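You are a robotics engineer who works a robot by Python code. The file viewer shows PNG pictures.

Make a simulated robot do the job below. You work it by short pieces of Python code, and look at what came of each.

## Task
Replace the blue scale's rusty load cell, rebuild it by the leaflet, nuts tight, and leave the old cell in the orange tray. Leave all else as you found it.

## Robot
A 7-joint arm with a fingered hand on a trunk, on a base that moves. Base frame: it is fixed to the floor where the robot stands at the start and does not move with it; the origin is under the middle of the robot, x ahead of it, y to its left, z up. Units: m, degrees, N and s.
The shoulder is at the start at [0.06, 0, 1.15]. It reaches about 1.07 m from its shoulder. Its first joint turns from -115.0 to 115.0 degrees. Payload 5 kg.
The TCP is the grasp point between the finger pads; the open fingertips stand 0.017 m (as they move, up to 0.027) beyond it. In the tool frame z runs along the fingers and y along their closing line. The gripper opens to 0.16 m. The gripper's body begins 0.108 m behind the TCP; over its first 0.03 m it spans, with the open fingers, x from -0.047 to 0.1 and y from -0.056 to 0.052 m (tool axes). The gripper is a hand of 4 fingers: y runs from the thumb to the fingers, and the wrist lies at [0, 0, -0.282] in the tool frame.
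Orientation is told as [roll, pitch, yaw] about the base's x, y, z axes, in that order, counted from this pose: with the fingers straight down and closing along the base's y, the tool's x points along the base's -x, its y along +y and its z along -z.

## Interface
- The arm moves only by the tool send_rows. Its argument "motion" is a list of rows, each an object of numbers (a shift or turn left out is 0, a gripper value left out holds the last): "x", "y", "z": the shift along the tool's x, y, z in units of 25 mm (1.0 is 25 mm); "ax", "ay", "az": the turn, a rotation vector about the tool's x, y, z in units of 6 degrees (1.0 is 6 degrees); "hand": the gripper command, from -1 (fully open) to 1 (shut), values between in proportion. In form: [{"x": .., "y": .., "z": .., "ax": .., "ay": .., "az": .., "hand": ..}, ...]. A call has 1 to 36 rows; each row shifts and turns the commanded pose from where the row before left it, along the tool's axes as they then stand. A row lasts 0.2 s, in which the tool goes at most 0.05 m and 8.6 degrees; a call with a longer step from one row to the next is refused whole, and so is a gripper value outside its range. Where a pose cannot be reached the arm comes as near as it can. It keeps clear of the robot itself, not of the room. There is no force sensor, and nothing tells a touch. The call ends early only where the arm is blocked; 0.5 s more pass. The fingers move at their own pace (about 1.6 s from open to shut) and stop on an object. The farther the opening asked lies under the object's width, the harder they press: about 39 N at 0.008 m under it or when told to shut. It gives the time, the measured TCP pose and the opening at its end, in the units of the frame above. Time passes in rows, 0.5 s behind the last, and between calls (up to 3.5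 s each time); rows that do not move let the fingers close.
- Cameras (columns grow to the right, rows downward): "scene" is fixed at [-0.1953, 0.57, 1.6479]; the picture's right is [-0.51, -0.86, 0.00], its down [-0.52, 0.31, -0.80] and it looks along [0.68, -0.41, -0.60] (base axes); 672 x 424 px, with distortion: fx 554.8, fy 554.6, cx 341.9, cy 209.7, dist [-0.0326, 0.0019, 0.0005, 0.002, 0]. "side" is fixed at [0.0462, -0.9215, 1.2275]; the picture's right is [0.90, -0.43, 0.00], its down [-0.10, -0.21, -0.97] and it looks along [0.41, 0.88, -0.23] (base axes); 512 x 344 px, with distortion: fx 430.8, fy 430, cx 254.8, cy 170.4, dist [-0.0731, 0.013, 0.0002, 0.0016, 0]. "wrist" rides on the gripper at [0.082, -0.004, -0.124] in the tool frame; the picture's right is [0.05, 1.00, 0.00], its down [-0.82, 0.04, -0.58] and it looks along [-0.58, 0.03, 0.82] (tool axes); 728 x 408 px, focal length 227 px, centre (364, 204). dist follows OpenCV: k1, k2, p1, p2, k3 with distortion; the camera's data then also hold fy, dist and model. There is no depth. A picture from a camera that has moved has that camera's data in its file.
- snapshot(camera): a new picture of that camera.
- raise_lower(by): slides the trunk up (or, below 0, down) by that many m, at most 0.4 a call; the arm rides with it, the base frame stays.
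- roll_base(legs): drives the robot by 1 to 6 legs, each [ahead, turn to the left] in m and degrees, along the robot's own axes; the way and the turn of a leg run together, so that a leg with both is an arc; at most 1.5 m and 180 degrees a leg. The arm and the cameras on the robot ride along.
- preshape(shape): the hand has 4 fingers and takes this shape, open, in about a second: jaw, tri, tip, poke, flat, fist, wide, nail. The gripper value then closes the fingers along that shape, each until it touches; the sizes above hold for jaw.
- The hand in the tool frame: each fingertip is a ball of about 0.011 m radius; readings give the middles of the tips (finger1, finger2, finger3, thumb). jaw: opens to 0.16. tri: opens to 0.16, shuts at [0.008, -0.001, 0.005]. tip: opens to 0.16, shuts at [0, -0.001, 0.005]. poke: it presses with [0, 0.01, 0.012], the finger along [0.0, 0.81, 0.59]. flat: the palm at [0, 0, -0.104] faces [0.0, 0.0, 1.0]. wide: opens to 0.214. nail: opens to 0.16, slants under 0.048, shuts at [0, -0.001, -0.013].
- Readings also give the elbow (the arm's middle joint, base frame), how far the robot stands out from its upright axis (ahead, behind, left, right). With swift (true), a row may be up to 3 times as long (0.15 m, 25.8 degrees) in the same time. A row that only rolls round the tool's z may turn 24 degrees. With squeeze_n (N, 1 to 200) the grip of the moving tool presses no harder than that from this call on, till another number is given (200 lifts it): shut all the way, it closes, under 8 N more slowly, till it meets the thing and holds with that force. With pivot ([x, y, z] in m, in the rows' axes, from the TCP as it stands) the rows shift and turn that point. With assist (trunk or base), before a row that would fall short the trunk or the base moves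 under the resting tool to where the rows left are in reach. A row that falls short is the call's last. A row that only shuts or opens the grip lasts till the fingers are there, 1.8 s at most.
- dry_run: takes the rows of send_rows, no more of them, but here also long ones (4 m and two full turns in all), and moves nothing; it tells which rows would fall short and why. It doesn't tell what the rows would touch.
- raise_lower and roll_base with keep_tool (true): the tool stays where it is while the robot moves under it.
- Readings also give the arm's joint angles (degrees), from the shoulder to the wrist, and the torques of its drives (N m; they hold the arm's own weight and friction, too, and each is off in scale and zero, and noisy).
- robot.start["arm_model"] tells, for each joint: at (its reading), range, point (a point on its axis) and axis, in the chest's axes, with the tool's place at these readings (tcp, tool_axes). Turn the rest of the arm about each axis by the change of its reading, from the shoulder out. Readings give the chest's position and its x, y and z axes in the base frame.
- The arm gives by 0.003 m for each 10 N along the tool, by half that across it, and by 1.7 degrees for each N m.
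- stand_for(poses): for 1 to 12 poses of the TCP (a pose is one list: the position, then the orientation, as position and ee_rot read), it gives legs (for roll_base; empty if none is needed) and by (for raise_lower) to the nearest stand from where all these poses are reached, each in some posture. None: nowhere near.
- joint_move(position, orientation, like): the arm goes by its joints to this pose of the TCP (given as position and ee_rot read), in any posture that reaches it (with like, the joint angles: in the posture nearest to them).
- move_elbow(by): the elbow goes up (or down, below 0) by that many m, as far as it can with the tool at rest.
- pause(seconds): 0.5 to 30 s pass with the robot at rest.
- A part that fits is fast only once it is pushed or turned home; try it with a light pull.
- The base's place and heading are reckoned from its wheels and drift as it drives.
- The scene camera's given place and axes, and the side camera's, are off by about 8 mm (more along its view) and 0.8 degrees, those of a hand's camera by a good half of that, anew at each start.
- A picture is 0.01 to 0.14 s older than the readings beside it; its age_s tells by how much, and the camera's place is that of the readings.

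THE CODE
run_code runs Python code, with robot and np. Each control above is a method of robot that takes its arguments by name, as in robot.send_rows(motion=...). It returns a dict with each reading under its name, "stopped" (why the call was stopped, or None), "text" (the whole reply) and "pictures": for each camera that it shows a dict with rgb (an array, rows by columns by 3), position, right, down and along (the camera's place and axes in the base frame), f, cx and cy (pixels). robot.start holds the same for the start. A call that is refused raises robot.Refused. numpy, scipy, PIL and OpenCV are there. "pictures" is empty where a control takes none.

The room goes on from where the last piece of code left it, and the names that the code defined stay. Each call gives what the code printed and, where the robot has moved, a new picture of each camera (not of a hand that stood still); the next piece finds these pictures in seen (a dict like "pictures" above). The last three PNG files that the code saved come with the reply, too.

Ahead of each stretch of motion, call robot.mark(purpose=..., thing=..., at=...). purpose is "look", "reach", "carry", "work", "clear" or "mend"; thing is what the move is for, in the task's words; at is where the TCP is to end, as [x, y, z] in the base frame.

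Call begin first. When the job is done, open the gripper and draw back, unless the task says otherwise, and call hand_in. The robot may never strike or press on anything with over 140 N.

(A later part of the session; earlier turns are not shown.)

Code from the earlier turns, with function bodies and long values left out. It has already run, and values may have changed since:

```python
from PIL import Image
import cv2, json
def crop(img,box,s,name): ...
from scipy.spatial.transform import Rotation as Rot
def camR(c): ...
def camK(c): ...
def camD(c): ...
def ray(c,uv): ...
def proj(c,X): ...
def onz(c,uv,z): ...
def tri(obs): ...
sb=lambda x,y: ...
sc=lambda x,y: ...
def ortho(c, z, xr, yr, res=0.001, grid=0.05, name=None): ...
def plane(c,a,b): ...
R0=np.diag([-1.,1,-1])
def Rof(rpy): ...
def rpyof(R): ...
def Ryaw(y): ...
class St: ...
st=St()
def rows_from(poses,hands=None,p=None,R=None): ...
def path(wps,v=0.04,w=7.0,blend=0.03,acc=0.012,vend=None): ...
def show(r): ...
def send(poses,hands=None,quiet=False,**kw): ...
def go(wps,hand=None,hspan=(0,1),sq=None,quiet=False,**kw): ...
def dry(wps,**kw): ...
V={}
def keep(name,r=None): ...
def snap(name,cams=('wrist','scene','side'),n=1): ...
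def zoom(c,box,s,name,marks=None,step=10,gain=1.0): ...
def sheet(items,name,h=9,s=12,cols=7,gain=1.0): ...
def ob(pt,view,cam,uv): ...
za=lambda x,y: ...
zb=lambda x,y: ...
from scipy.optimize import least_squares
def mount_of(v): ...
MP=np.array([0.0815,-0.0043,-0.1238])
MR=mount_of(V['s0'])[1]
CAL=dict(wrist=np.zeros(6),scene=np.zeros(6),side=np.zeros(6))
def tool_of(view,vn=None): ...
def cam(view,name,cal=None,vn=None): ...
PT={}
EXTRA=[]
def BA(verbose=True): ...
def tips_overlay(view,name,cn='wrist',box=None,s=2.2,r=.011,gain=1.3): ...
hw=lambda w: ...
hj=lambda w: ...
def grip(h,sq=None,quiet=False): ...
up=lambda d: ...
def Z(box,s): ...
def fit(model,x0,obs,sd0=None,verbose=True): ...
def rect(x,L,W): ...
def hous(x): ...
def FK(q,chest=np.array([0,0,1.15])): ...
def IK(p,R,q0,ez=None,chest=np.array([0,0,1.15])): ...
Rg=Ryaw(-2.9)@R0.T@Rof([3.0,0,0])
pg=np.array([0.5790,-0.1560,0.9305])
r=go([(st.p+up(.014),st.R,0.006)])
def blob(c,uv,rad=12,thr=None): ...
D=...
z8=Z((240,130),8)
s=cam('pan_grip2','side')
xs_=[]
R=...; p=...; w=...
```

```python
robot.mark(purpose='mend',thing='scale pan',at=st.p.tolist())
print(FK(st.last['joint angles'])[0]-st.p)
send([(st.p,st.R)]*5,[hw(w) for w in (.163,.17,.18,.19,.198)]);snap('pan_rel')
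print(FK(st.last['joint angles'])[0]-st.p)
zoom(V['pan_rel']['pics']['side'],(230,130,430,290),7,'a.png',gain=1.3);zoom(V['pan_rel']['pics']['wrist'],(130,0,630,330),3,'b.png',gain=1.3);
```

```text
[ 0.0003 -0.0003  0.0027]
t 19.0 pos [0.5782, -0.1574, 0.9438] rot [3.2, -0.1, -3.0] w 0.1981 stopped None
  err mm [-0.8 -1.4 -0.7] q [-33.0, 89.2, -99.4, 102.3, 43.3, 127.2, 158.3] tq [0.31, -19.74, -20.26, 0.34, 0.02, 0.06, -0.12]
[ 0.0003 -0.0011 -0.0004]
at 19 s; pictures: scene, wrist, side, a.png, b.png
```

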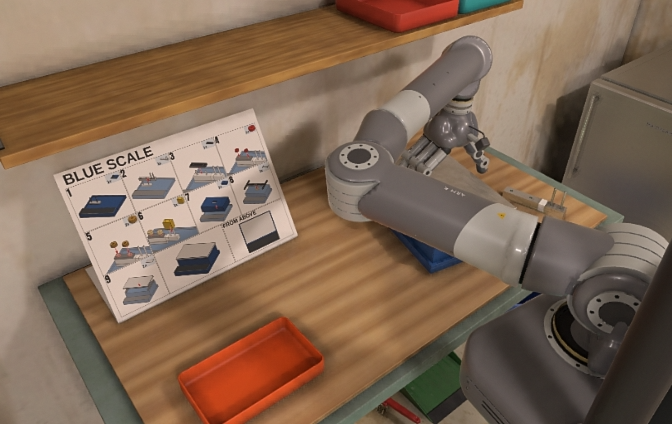

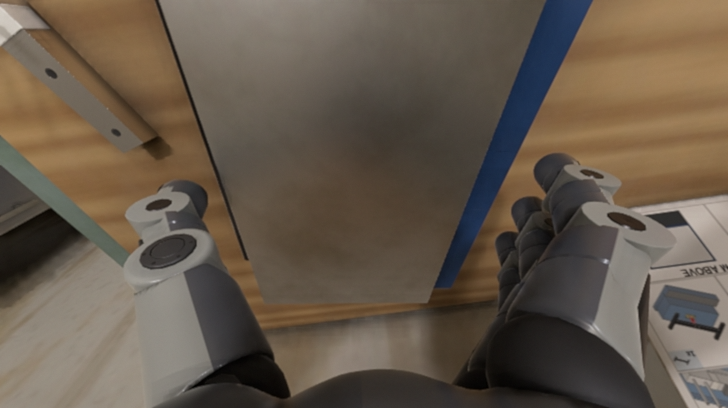

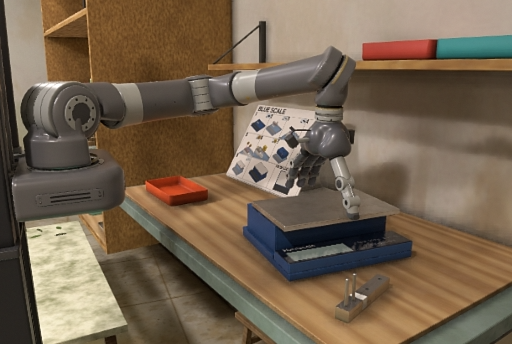

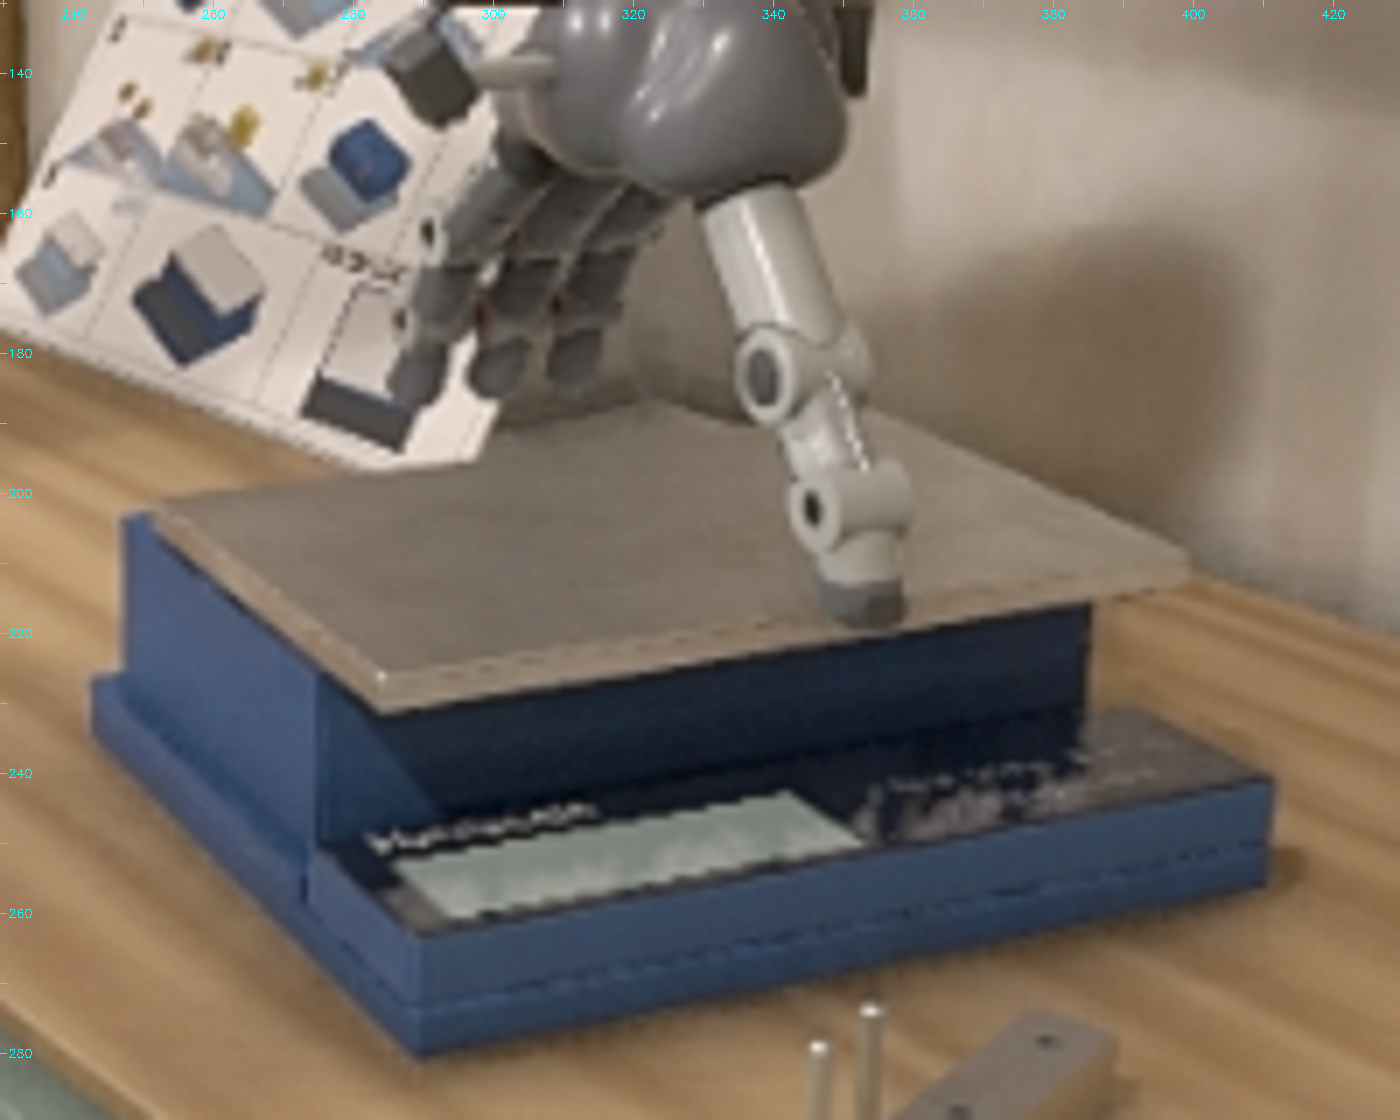

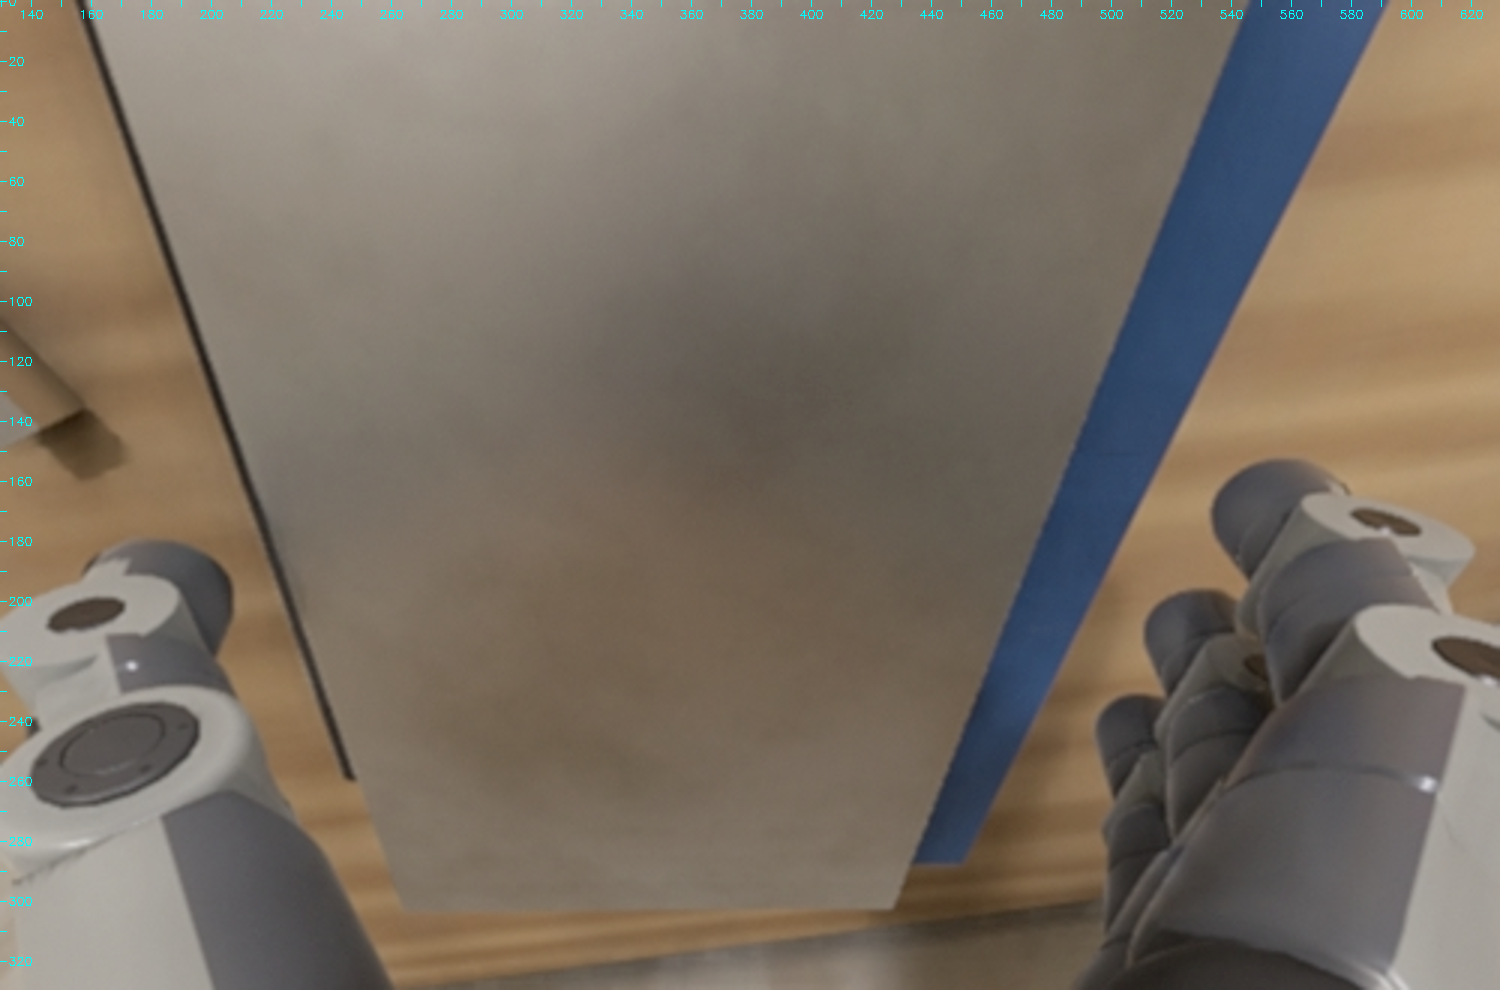

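```python
from scipy.ndimage import map_coordinates,gaussian_filter1d
def edge_along(c,a,n,rng=5,sign=0,chan=None):
    img=c['rgb'].astype('f');t=np.arange(-rng,rng+.01,.25);pts=a[None]+t[:,None]*n[None]
    pr=np.stack([map_coordinates(img[...,k],[pts[:,1],pts[:,0]],order=1,mode='nearest') for k in range(3)],1)
    d=gaussian_filter1d(pr,2,axis=0,order=1)
    g=np.linalg.norm(d,axis=1) if chan is None else d@np.array(chan,float)
    i=int(np.argmax(g[2:-2]))+2;lo,hi=max(i-4,0),min(i+5,len(t));w=np.clip(g[lo:hi]-.5*g[i],0,None)
    return a+n*(t[lo:hi]@w/max(w.sum(),1e-9)),g[i]*4
SIL=[]
for vw in ['a2','pan_up','pan_rel']:
    c=cam(vw,'wrist');p,R=tool_of(vw);im=zoom(c,(100,120,640,280),3,None)
    for j,(a0,a1) in enumerate([(-195,-80),(-195,-105),(-190,-110),(-100,25)]):
        if vw=='pan_up' and j==3: a0,a1=-110,-60
        ctr=proj(c,p+R@(V[vw]['tips'][j]+[-.003,0,0]))[0];X=p+R@(V[vw]['tips'][j]+[-.003,0,0]);d=X-c['position'];d/=np.linalg.norm(d)
        e1=camR(c)[0]-d*(d@camR(c)[0]);e1/=np.linalg.norm(e1);e2=np.cross(d,e1)
        for th in np.radians(np.linspace(a0,a1,9)):
            a=proj(c,X+(.0098 if j<3 else .012)*(e1*np.cos(th)+e2*np.sin(th)))[0];n=(a-ctr)/np.linalg.norm(a-ctr)
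            q,g=edge_along(c,a,n,5,chan=(1,0,-.6));SIL.append((vw,j,q));cv2.circle(im,tuple(((q+.5-(100,120))*3).astype(int).tolist()),2,(0,255,0),-1)
    V[vw]['dbg']=im
Image.fromarray(np.vstack([V[v]['dbg'] for v in ['a2','pan_up','pan_rel']])).save('a.png')
def silres(cal,rf,rt):
    out=[]
    for vw,j,q in SIL:
        d=np.array([(q[0]-364)/226.7,(q[1]-204)/226.7,1]);d=(Rot.from_rotvec(cal[3:]).as_matrix()@MR).T@d;d/=np.linalg.norm(d)
        T=V[vw]['tips'];t=T[j].copy();t[0]=[.03,0,-.03,0][j]
        if j<3: t[1:]=T[:3,1:].mean(0)
        out.append(np.linalg.norm(np.cross(t-MP-cal[:3],d))-(rf if j<3 else rt))
    return np.array(out)
s=least_squares(lambda x:np.r_[silres(np.r_[x[:3],CAL['wrist'][3:]],x[3],x[4])/.0005,x[:3]/.004],[0,0,0,.01,.012],loss='soft_l1');print(s.x*1000,np.std(s.fun))
```

```text
[ 2.851  -0.4288 -0.7887 10.4451 12.1332] 1.0311539636123705
at 19 s; pictures: a.png
```

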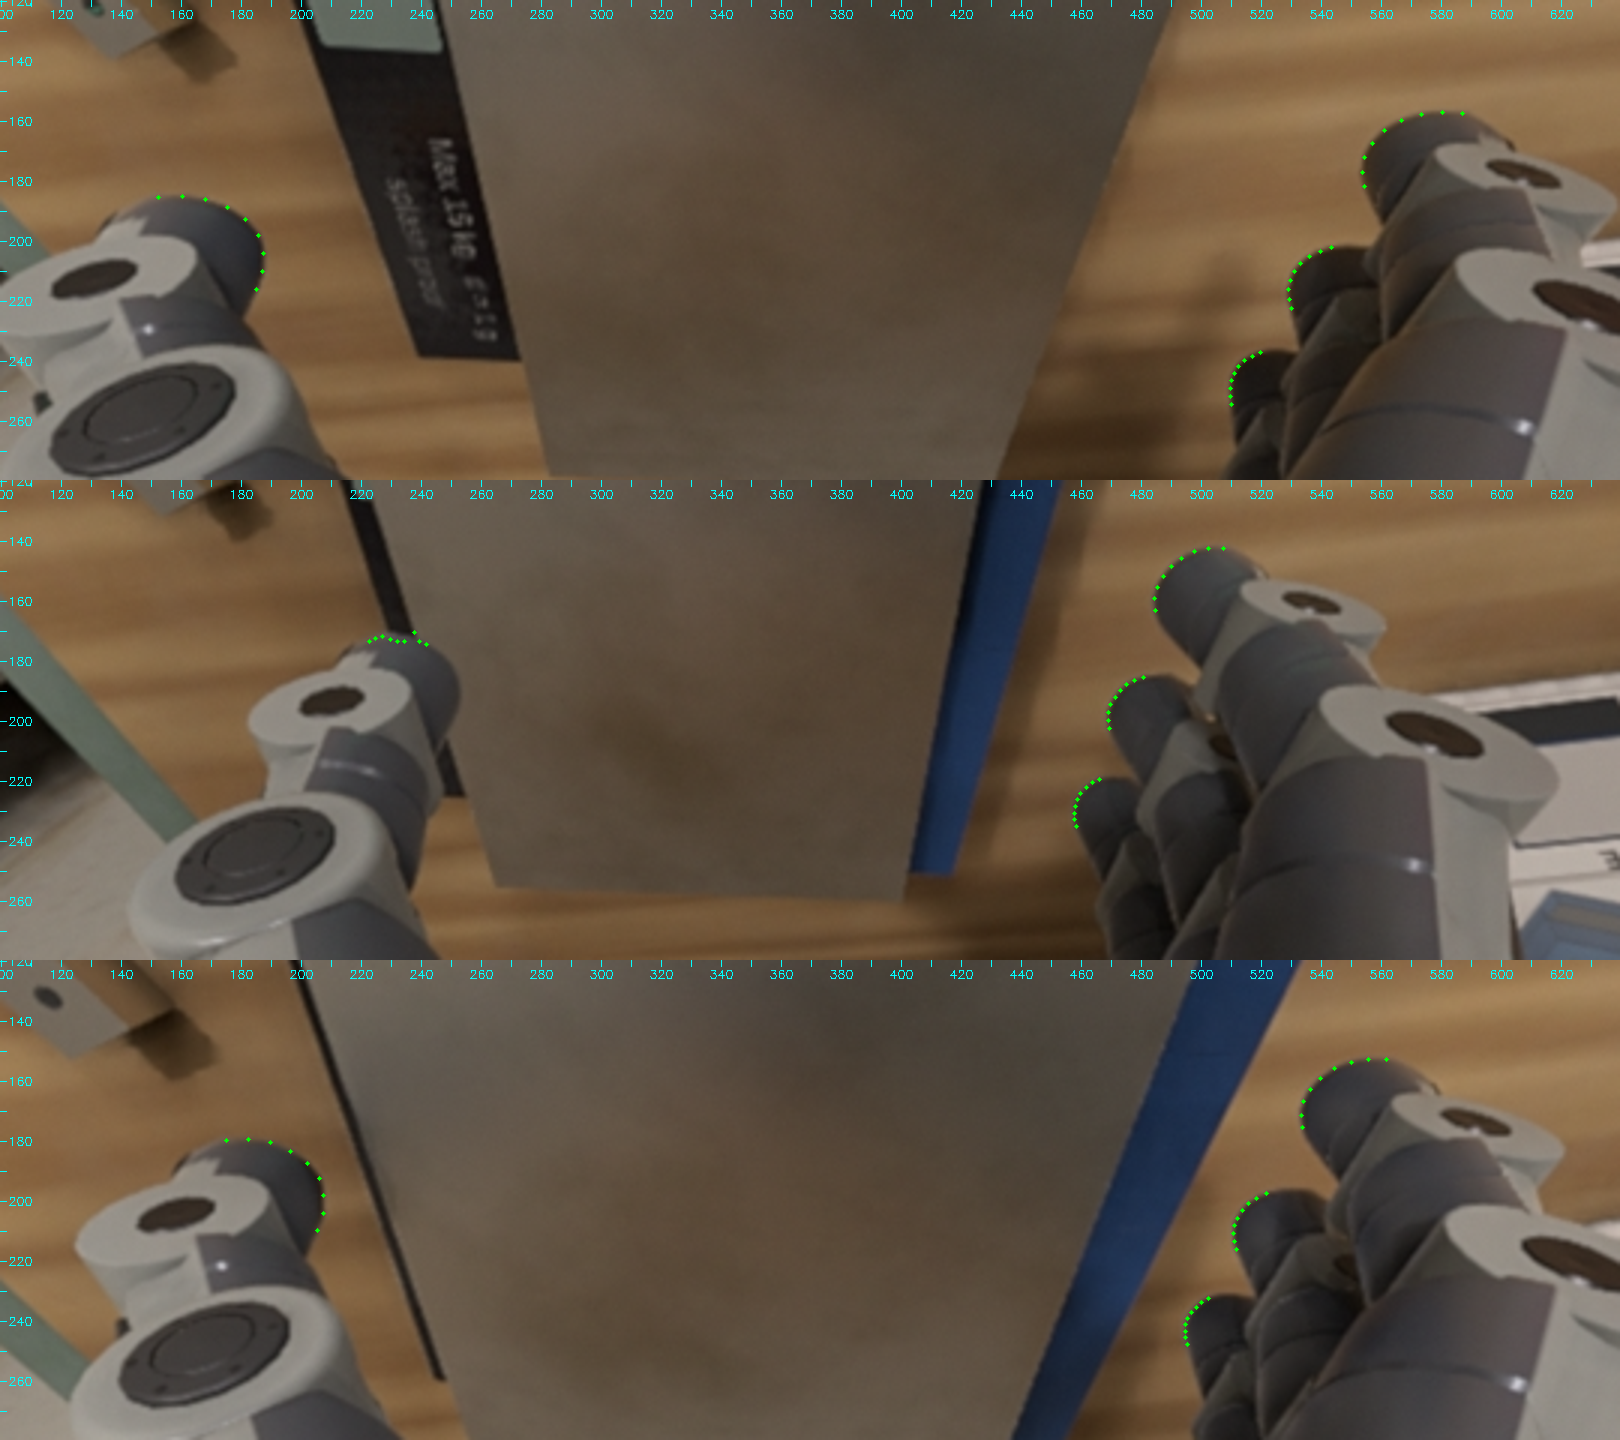

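```python
SIL=[s for s in SIL if not(s[0]=='pan_up' and s[1]==3)]
EXTRA.append(lambda cal,vn,pt:silres(cal['wrist'],.0104,.0122)/.0015)
def autoblob(view,cn,pt,rad=7,dark=True):
    c=cam(view,cn);uv=proj(c,PT[pt])[0];g=c['rgb'][...,0].astype('f')
    for it in range(3):
        u,v=np.round(uv).astype(int);yy,xx=np.mgrid[v-rad:v+rad+1,u-rad:u+rad+1];sub=g[yy,xx];bg=np.median(sub);w=np.clip(bg-sub-10,0,20)
        uv=np.array([(w*xx).sum(),(w*yy).sum()])/w.sum()
    return uv
for vw in ['a3','pan_up','pan_grip2','pan_rel']:
    for pt in ['holeA','holeB']: ob(pt,vw,'wrist',autoblob(vw,'wrist',pt))
zw=Z((130,0),3);ob('base top+x-y','pan_rel','wrist',zw(346,779))
BA()
zs=Z((230,130),7)
o=[('-+','pan_rel','side',zs(145,499)),('--','pan_rel','side',zs(382,678)),('+-','pan_rel','side',zs(1190,553)),('+-','pan_rel','wrist',zw(404,910)),('++','pan_rel','wrist',zw(893,908))]
xp=fit(lambda x:rect(x,.28,.17),[.58,-.15,.936,0,0,-4],o);print(rect(xp,.28,.17))
zs=Z((230,110),7);zw2=Z((150,0),4);zc=Z((380,130),8)
oh=[('++','pan_up','wrist',zw2(1071,1008)),('++','pan_rel','wrist',zw(964,865)),('-+','pan_up','side',zs(122,658)),('--','pan_grip','side',z8(285,762)),('+-','pan_grip','side',z8(1168,632)),('-+','s0','scene',sb(428,552)),('++','s0','scene',sb(99,217)),('--','s0','scene',sb(745,443)),
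('b-+','pan_up','scene',zc(428,1062)),('b-+','pan_up','side',zs(125,812)),('b++','s0','scene',sb(93,314))]
xh=fit(hous,[.58,-.125,.92,-4,.27,.16,.07],oh)
```

```text
wrist [ 2.5486 -0.5593 -0.8522] [ 0.0971 -0.1778  0.012 ] sd [0.4207 0.6147 0.4342] [0.1193 0.1396 0.1099]
scene [-1.0727  0.2715  3.5356] [ 0.0153 -0.0991  0.0026] sd [3.7912 4.8284 4.1145] [0.1703 0.1908 0.1579]
side [ -5.6881 -12.3158   1.3961] [-0.3287 -0.1712 -0.2661] sd [2.9963 3.0649 3.616 ] [0.2143 0.1794 0.1781]
base top -x-y [ 0.4212 -0.2803  0.8712] [0.7181 0.7671 1.0767]
base top+x-y [ 0.7141 -0.3011  0.8713] [1.0542 0.8616 1.0739]
dispA [ 0.5691 -0.2863  0.8734] [0.6903 0.7713 1.0411]
dispB [ 0.5715 -0.2452  0.8736] [0.6882 0.6805 1.0556]
holeA [ 0.5144 -0.3955  0.8527] [0.7095 0.9629 0.9606]
holeB [ 0.5607 -0.3755  0.8528] [0.6868 0.9198 0.9715]
pan -x+y [ 0.4457 -0.0318  0.9377] [0.7213 0.9406 1.1259]
pan -x-y [ 0.4342 -0.2018  0.9369] [0.6469 0.6326 1.0594]
pan+x+y [ 0.7242 -0.0512  0.938 ] [1.4687 0.7704 1.1794]
pan+x-y [ 0.7142 -0.221   0.9371] [1.1647 0.71   0.994 ]
pinA [ 0.4454 -0.4241  0.9005] [0.8126 1.0721 1.078 ]
pinB [ 0.4678 -0.4149  0.9004] [0.8126 1.0412 1.0744]
rms 0.22130475170095806 [(('pan -x-y', 's0', 'side'), array([-0.5, -1.1]))]
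x [ 0.5753 -0.1665  0.9352  1.151   0.0267 -3.0502] 
sd [0.0007 0.0008 0.0005 0.2193 0.1575 0.2602] 
res [ 1.3  0.1  0.2 -0.1 -0.9 -0.  -0.4 -0.2  0.4 -0.1]
{'--': array([ 0.431 , -0.2439,  0.9335]), '-+': array([ 0.4401, -0.0742,  0.9369]), '+-': array([ 0.7106, -0.2588,  0.9334]), '++': array([ 0.7197, -0.0891,  0.9368])}
x [ 0.5788 -0.1269  0.9197 -4.0633  0.2782  0.1618  0.0581] 
sd [0.0004 0.0004 0.0004 0.128  0.0007 0.0009 0.0007] 
res [-0.2 -0.2  0.5  0.6  0.1 -0.2 -0.5  0.5  0.1  0.6  0.4  0.2 -0.1 -0.1 -0.2  0.  -0.4 -1.1 -0.1  0.7  0.3  0.3]
at 19 s; pictures: none, as the robot has not moved
```

```python
Rg=Ryaw(-3.05)@R0.T@Rof([5.3,0,0]);pg=np.array([0.5758,-0.1627,0.9265])
robot.mark(purpose='mend',thing='scale pan',at=pg.tolist())
def fk(): 
    p,R,_=FK(st.last['joint angles'],np.array([0,0,1.15]));print('  fk-cmd',((p-st.p)*1000).round(1),(rpyof(R)-rpyof(st.R)).round(2),'tips',st.last['fingertips'])
go([(pg+up(.012),Rg,.008),(pg,Rg,.008)]);fk()
grip(hw(0.157),sq=200);fk();snap('pan_grip3')
go([(pg+up(.007),Rg,.004)]);fk();snap('pan_up3')
a=zoom(V['pan_grip3']['pics']['side'],(230,170,430,250),7,None,gain=1.3);b=zoom(V['pan_up3']['pics']['side'],(230,170,430,250),7,None,gain=1.3);Image.fromarray(np.vstack([a,b])).save('a.png')
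```

```text
t 20.2 pos [0.5754, -0.1633, 0.9252] rot [5.3, -0.1, -3.0] w 0.1983 stopped None
  err mm [-0.4 -0.6 -1.3] q [-31.4, 89.6, -97.0, 102.6, 45.0, 127.0, 156.8] tq [1.11, -19.8, -20.51, -0.16, 0.22, 0.04, -0.01]
  fk-cmd [-1.2 -0.5 -1.9] [-0.06 -0.06  0.16] tips [[0.0305, 0.1091, -0.0069], [-0.0004, 0.1081, -0.0057], [-0.0296, 0.1098, -0.0076], [-0.0003, -0.1118, -0.0097]]
t 21.3 pos [0.5747, -0.1636, 0.9257] rot [5.1, -0.2, -3.0] w 0.1749 stopped None
  err mm [-1.1 -0.9 -0.8] q [-31.4, 89.6, -97.2, 102.7, 45.1, 126.9, 156.9] tq [0.44, -19.97, -18.77, -0.51, 0.19, 0.76, -0.11]
  tips [[0.0305, 0.0956, 0.0034], [-0.0006, 0.0962, 0.0028], [-0.0302, 0.0966, 0.0024], [-0.0005, -0.0991, 0.0004]]
  fk-cmd [-1.1 -1.7 -0.5] [-0.26 -0.24  0.02] tips [[0.0305, 0.0956, 0.0034], [-0.0006, 0.0962, 0.0028], [-0.0302, 0.0966, 0.0024], [-0.0005, -0.0991, 0.0004]]
t 22.2 pos [0.5746, -0.165, 0.9323] rot [5.3, -0.2, -3.1] w 0.1731 stopped None
  err mm [-1.2 -2.3 -1.2] q [-31.3, 88.6, -97.3, 102.4, 44.0, 127.2, 156.7] tq [0.2, -21.09, -20.84, -0.71, 0.16, 0.63, -0.03]
  fk-cmd [-0.7 -0.7 -0.6] [ 0.04 -0.18  0.13] tips [[0.029, 0.0949, 0.0034], [0.0003, 0.0938, 0.0044], [-0.0297, 0.0945, 0.0024], [-0.0001, -0.098, 0.001]]
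at 22 s; pictures: scene, wrist, side, a.png
```

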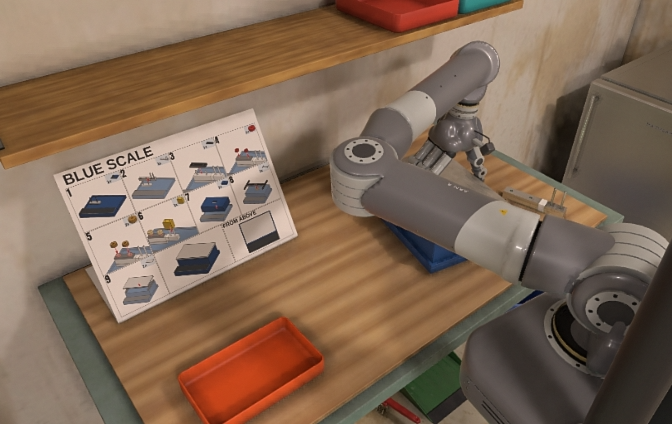

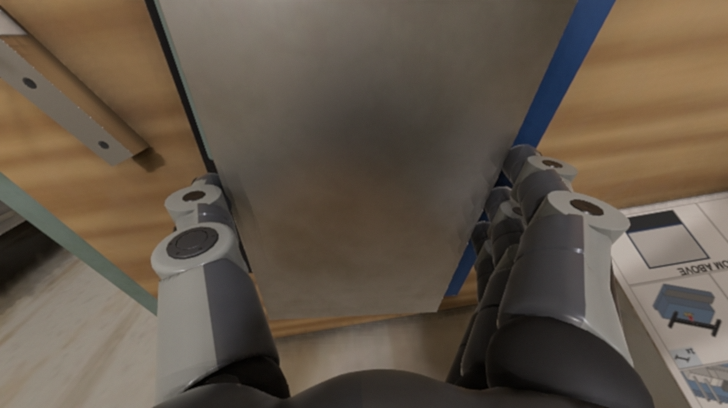

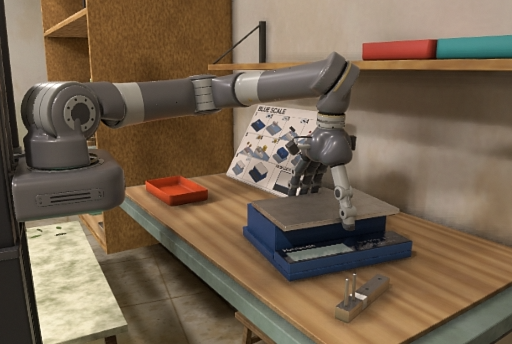

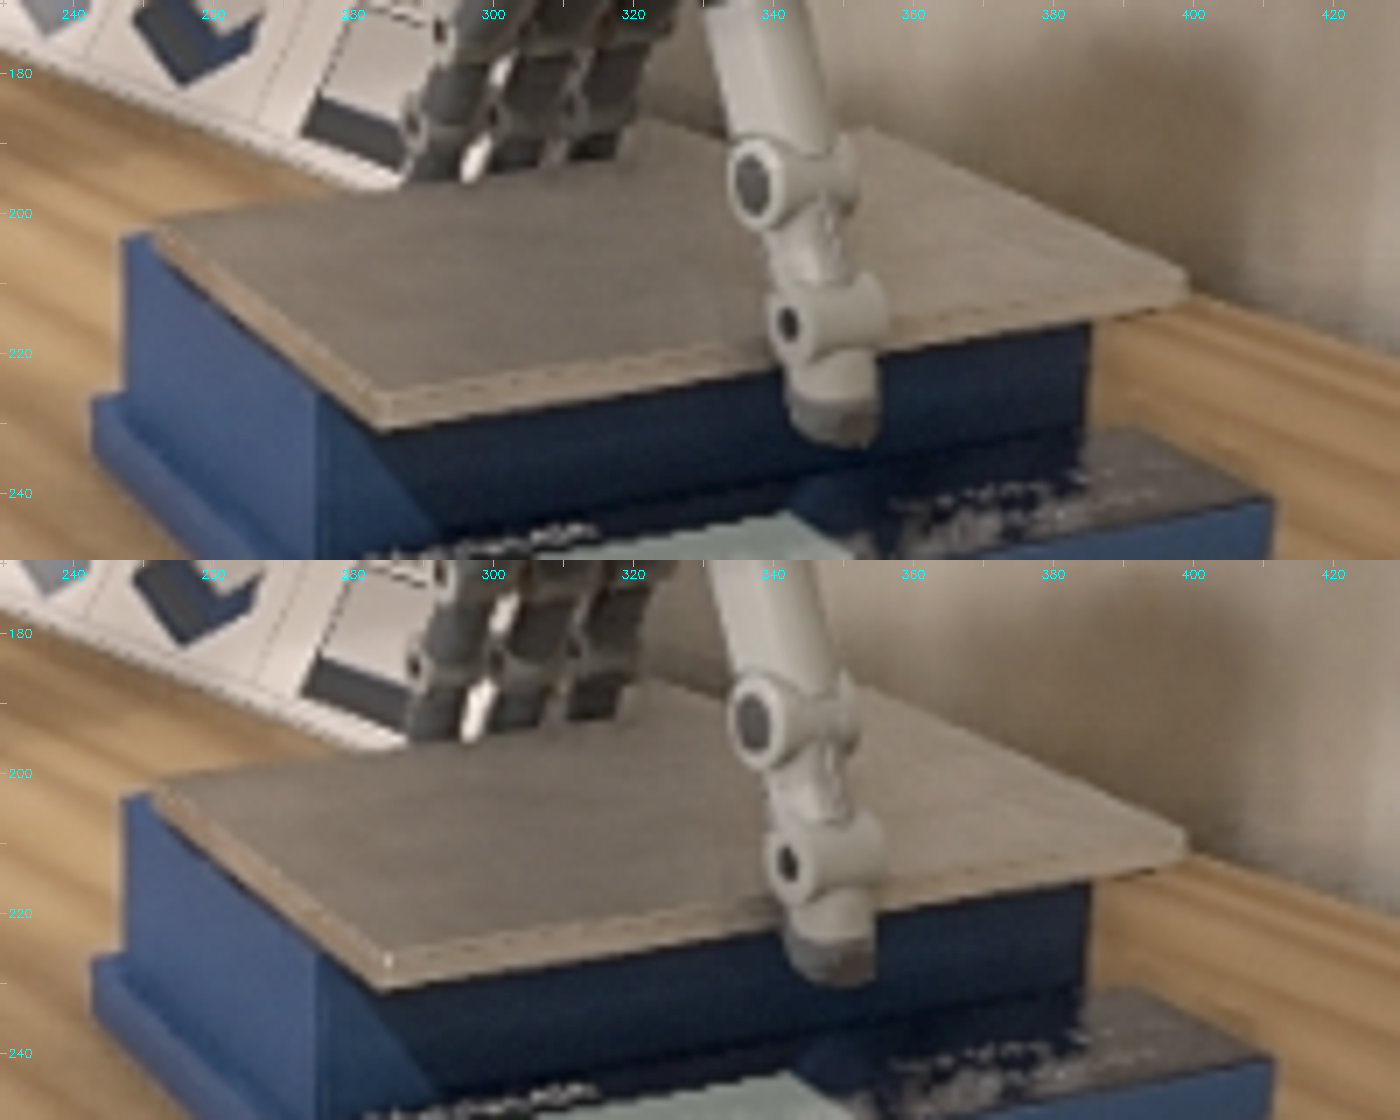

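```python
def td():
    T=np.array(st.last['fingertips']);print('  tipdist %.4f'%(T[:3,1].mean()-T[3,1]),'fing',T[:3,1:].mean(0),'thumb',T[3,1:])
Rg=Ryaw(-3.05)@R0.T@Rof([4.3,0,0]);pg=np.array([0.5758,-0.1632,0.9292])
send([(st.p,st.R),(st.p,st.R)]+path([(pg+up(.001),Rg,.003)]),[hw(.184)]*2+[None]*20);fk();td()
send([(pg+up(.001-.001*(i+1)/6),Rg) for i in range(6)],[1]*6,squeeze_n=35);fk();td();snap('pan_grip4')
```

```text
t 24.1 pos [0.5757, -0.1635, 0.9291] rot [4.3, -0.2, -3.0] w 0.1868 stopped None
  err mm [-0.1 -0.3 -1.1] q [-31.7, 89.7, -97.8, 102.6, 44.9, 126.8, 157.3] tq [0.92, -20.25, -20.46, 0.02, 0.16, 0.07, -0.06]
  fk-cmd [ 0.1 -1.1 -0.6] [ 0.03 -0.24  0.05] tips [[0.0291, 0.1014, -0.0014], [0.0009, 0.1009, -0.0014], [-0.0305, 0.1015, -0.001], [0.0001, -0.1039, -0.0038]]
  tipdist 0.2052 fing [ 0.1013 -0.0013] thumb [-0.1039 -0.0038]
t 26.3 pos [0.576, -0.1647, 0.9306] rot [4.4, -0.4, -2.9] w 0.1618 stopped None
  err mm [ 0.2 -1.5  1.4] q [-31.7, 89.4, -97.8, 102.6, 44.7, 126.8, 157.2] tq [0.94, -19.1, -17.26, -0.46, -0.29, 0.04, -0.06]
  fk-cmd [ 0.2 -0.8  2.2] [ 0.13 -0.31  0.12] tips [[0.0298, 0.0945, 0.0036], [-0.0004, 0.094, 0.004], [-0.0295, 0.0941, 0.0052], [-0.0003, -0.0949, 0.0022]]
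  tipdist 0.1891 fing [0.0942 0.0043] thumb [-0.0949  0.0022]
at 26 s; pictures: scene, wrist, side
```

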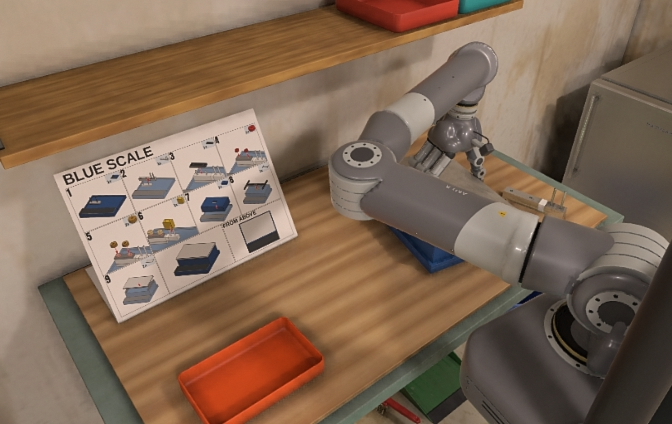

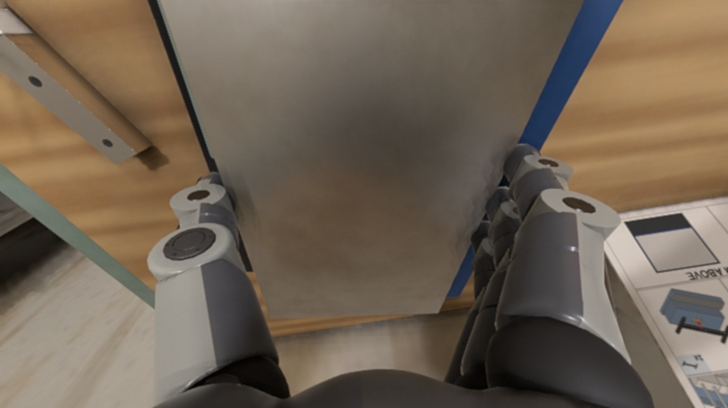

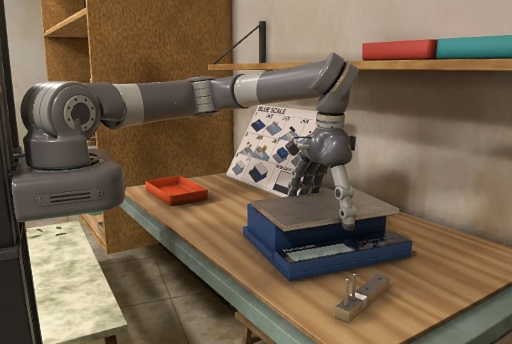

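```python
robot.mark(purpose='carry',thing='scale pan',at=[0.389,0.40,0.875])
go([(pg+up(.009),Rg,.004)]);fk();td();snap('pan_up4')
a=zoom(V['pan_grip4']['pics']['side'],(230,170,430,250),7,None,gain=1.3);b=zoom(V['pan_up4']['pics']['side'],(230,170,430,250),7,None,gain=1.3);Image.fromarray(np.vstack([a,b])).save('a.png')
```

```text
t 27.4 pos [0.5756, -0.1666, 0.9455] rot [5.9, -0.5, -3.1] w 0.1529 stopped None
  err mm [-0.2 -3.4  7.3] q [-30.7, 86.9, -97.4, 101.9, 42.6, 127.5, 156.4] tq [-1.16, -15.09, -10.19, -1.06, 0.0, 0.11, -0.15]
  fk-cmd [-0.  -2.5  6. ] [ 1.58 -0.43 -0.01] tips [[0.0299, 0.0761, 0.0095], [-0.0005, 0.0773, 0.0096], [-0.0301, 0.0759, 0.0114], [0.0003, -0.0711, 0.0107]]
  tipdist 0.1475 fing [0.0764 0.0102] thumb [-0.0711  0.0107]
at 27 s; pictures: scene, wrist, side, a.png
```

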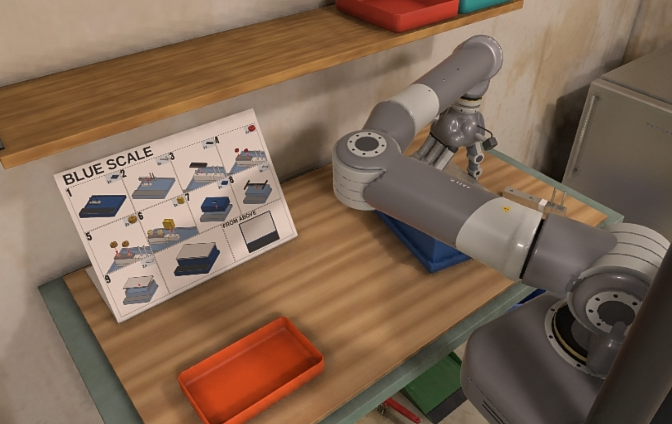

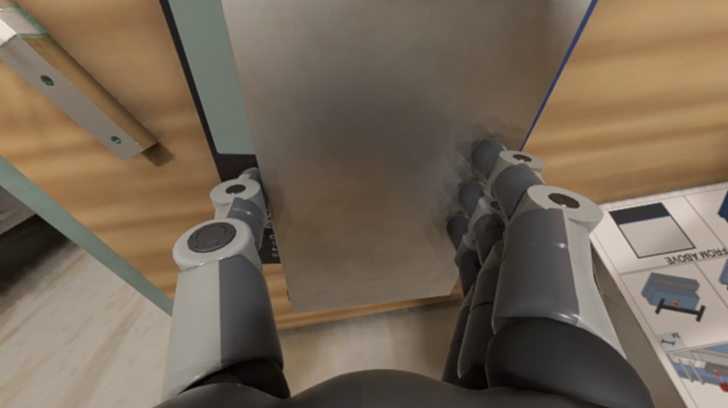

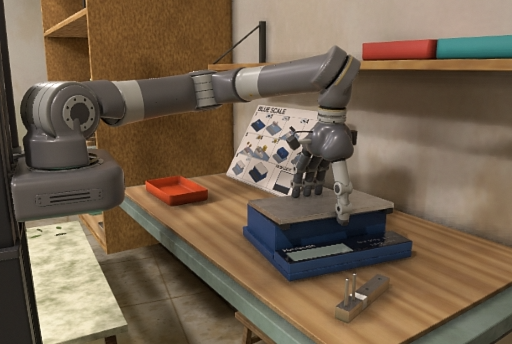

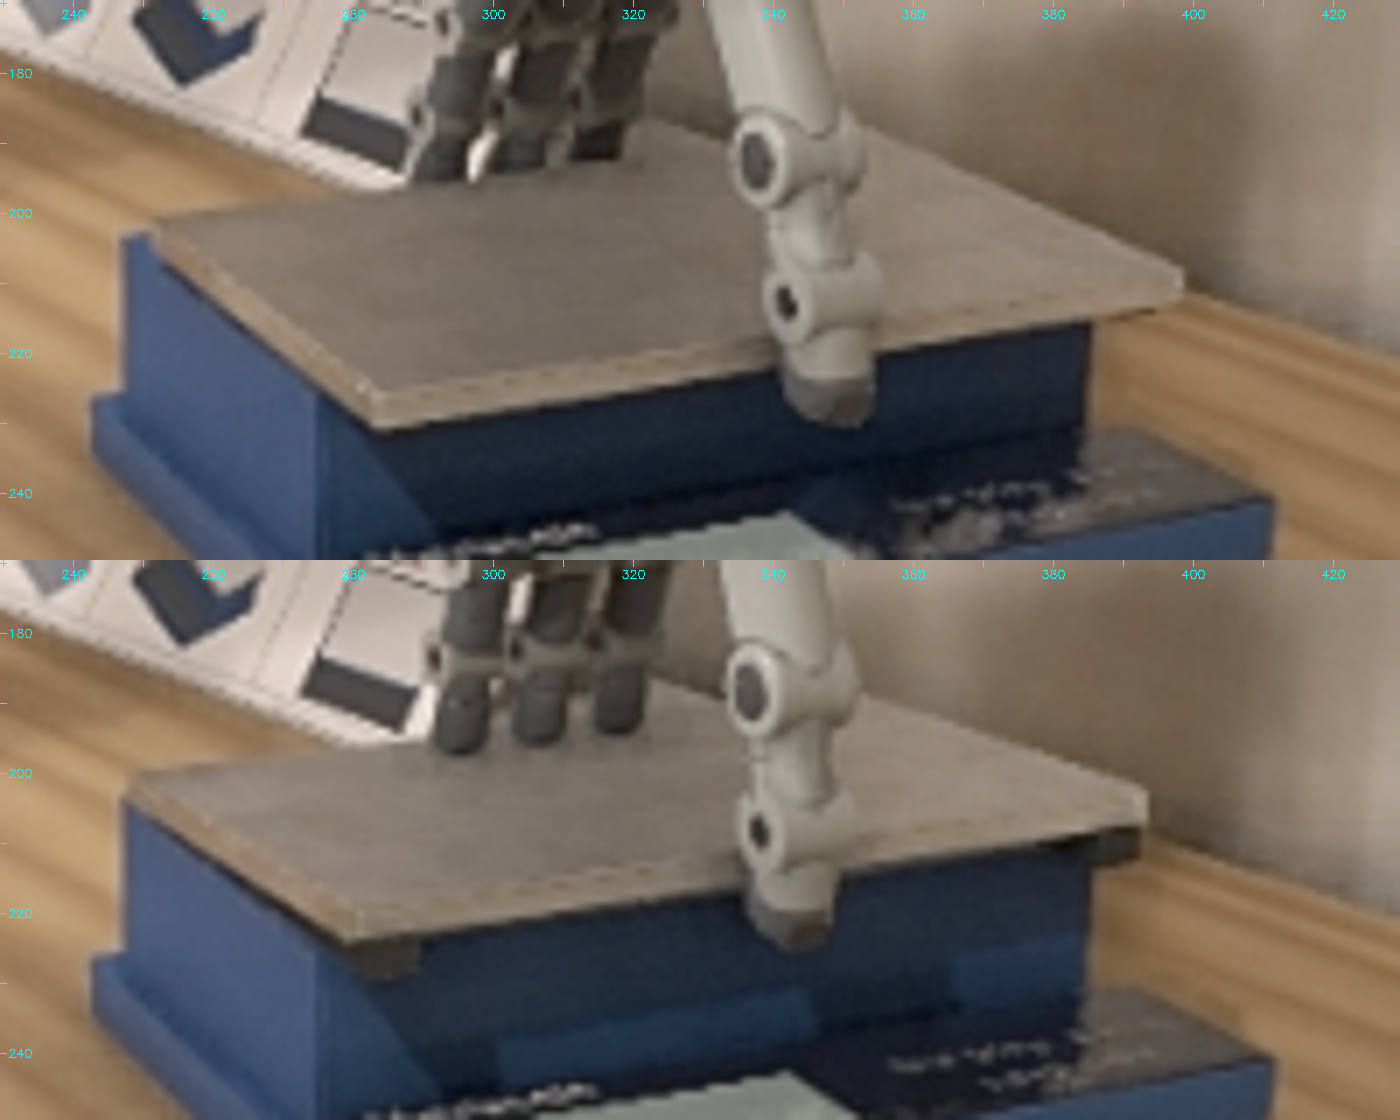

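```python
robot.mark(purpose='mend',thing='scale pan',at=[0.577,-0.14,0.985])
p0=st.p.copy();Rm=Ryaw(-3.5)
ps=[(p0+up(.004),Rg),(p0+up(.009),Rg),(p0+up(.016),Rg)];send(ps,[hw(.132),hw(.14),hw(.16)],quiet=True)
go([((0.56,-0.14,1.0),Rm,.015)],hand=-1,hspan=(0,.7));fk();snap('pan_l')
zoom(V['pan_l']['pics']['side'],(230,160,430,290),7,'a.png',gain=1.4);zoom(V['pan_l']['pics']['wrist'],(130,0,630,330),3,'b.png',gain=1.3);
```

```text
t 30.0 pos [0.5606, -0.1425, 0.9987] rot [-0.1, 0.1, -3.5] w 0.2119 stopped None
  err mm [ 0.6 -2.5 -1.3] q [-37.4, 85.2, -104.3, 105.3, 35.5, 128.2, 158.2] tq [1.29, -19.61, -20.22, -0.88, -0.09, 0.14, -0.02]
  fk-cmd [-0.2 -1.8  0.9] [-0.13  0.01  0.02] tips [[0.0298, 0.1177, -0.0116], [0.0001, 0.1173, -0.0109], [-0.0301, 0.1181, -0.011], [-0.0008, -0.1194, -0.0151]]
at 30 s; pictures: scene, wrist, side, a.png, b.png
```

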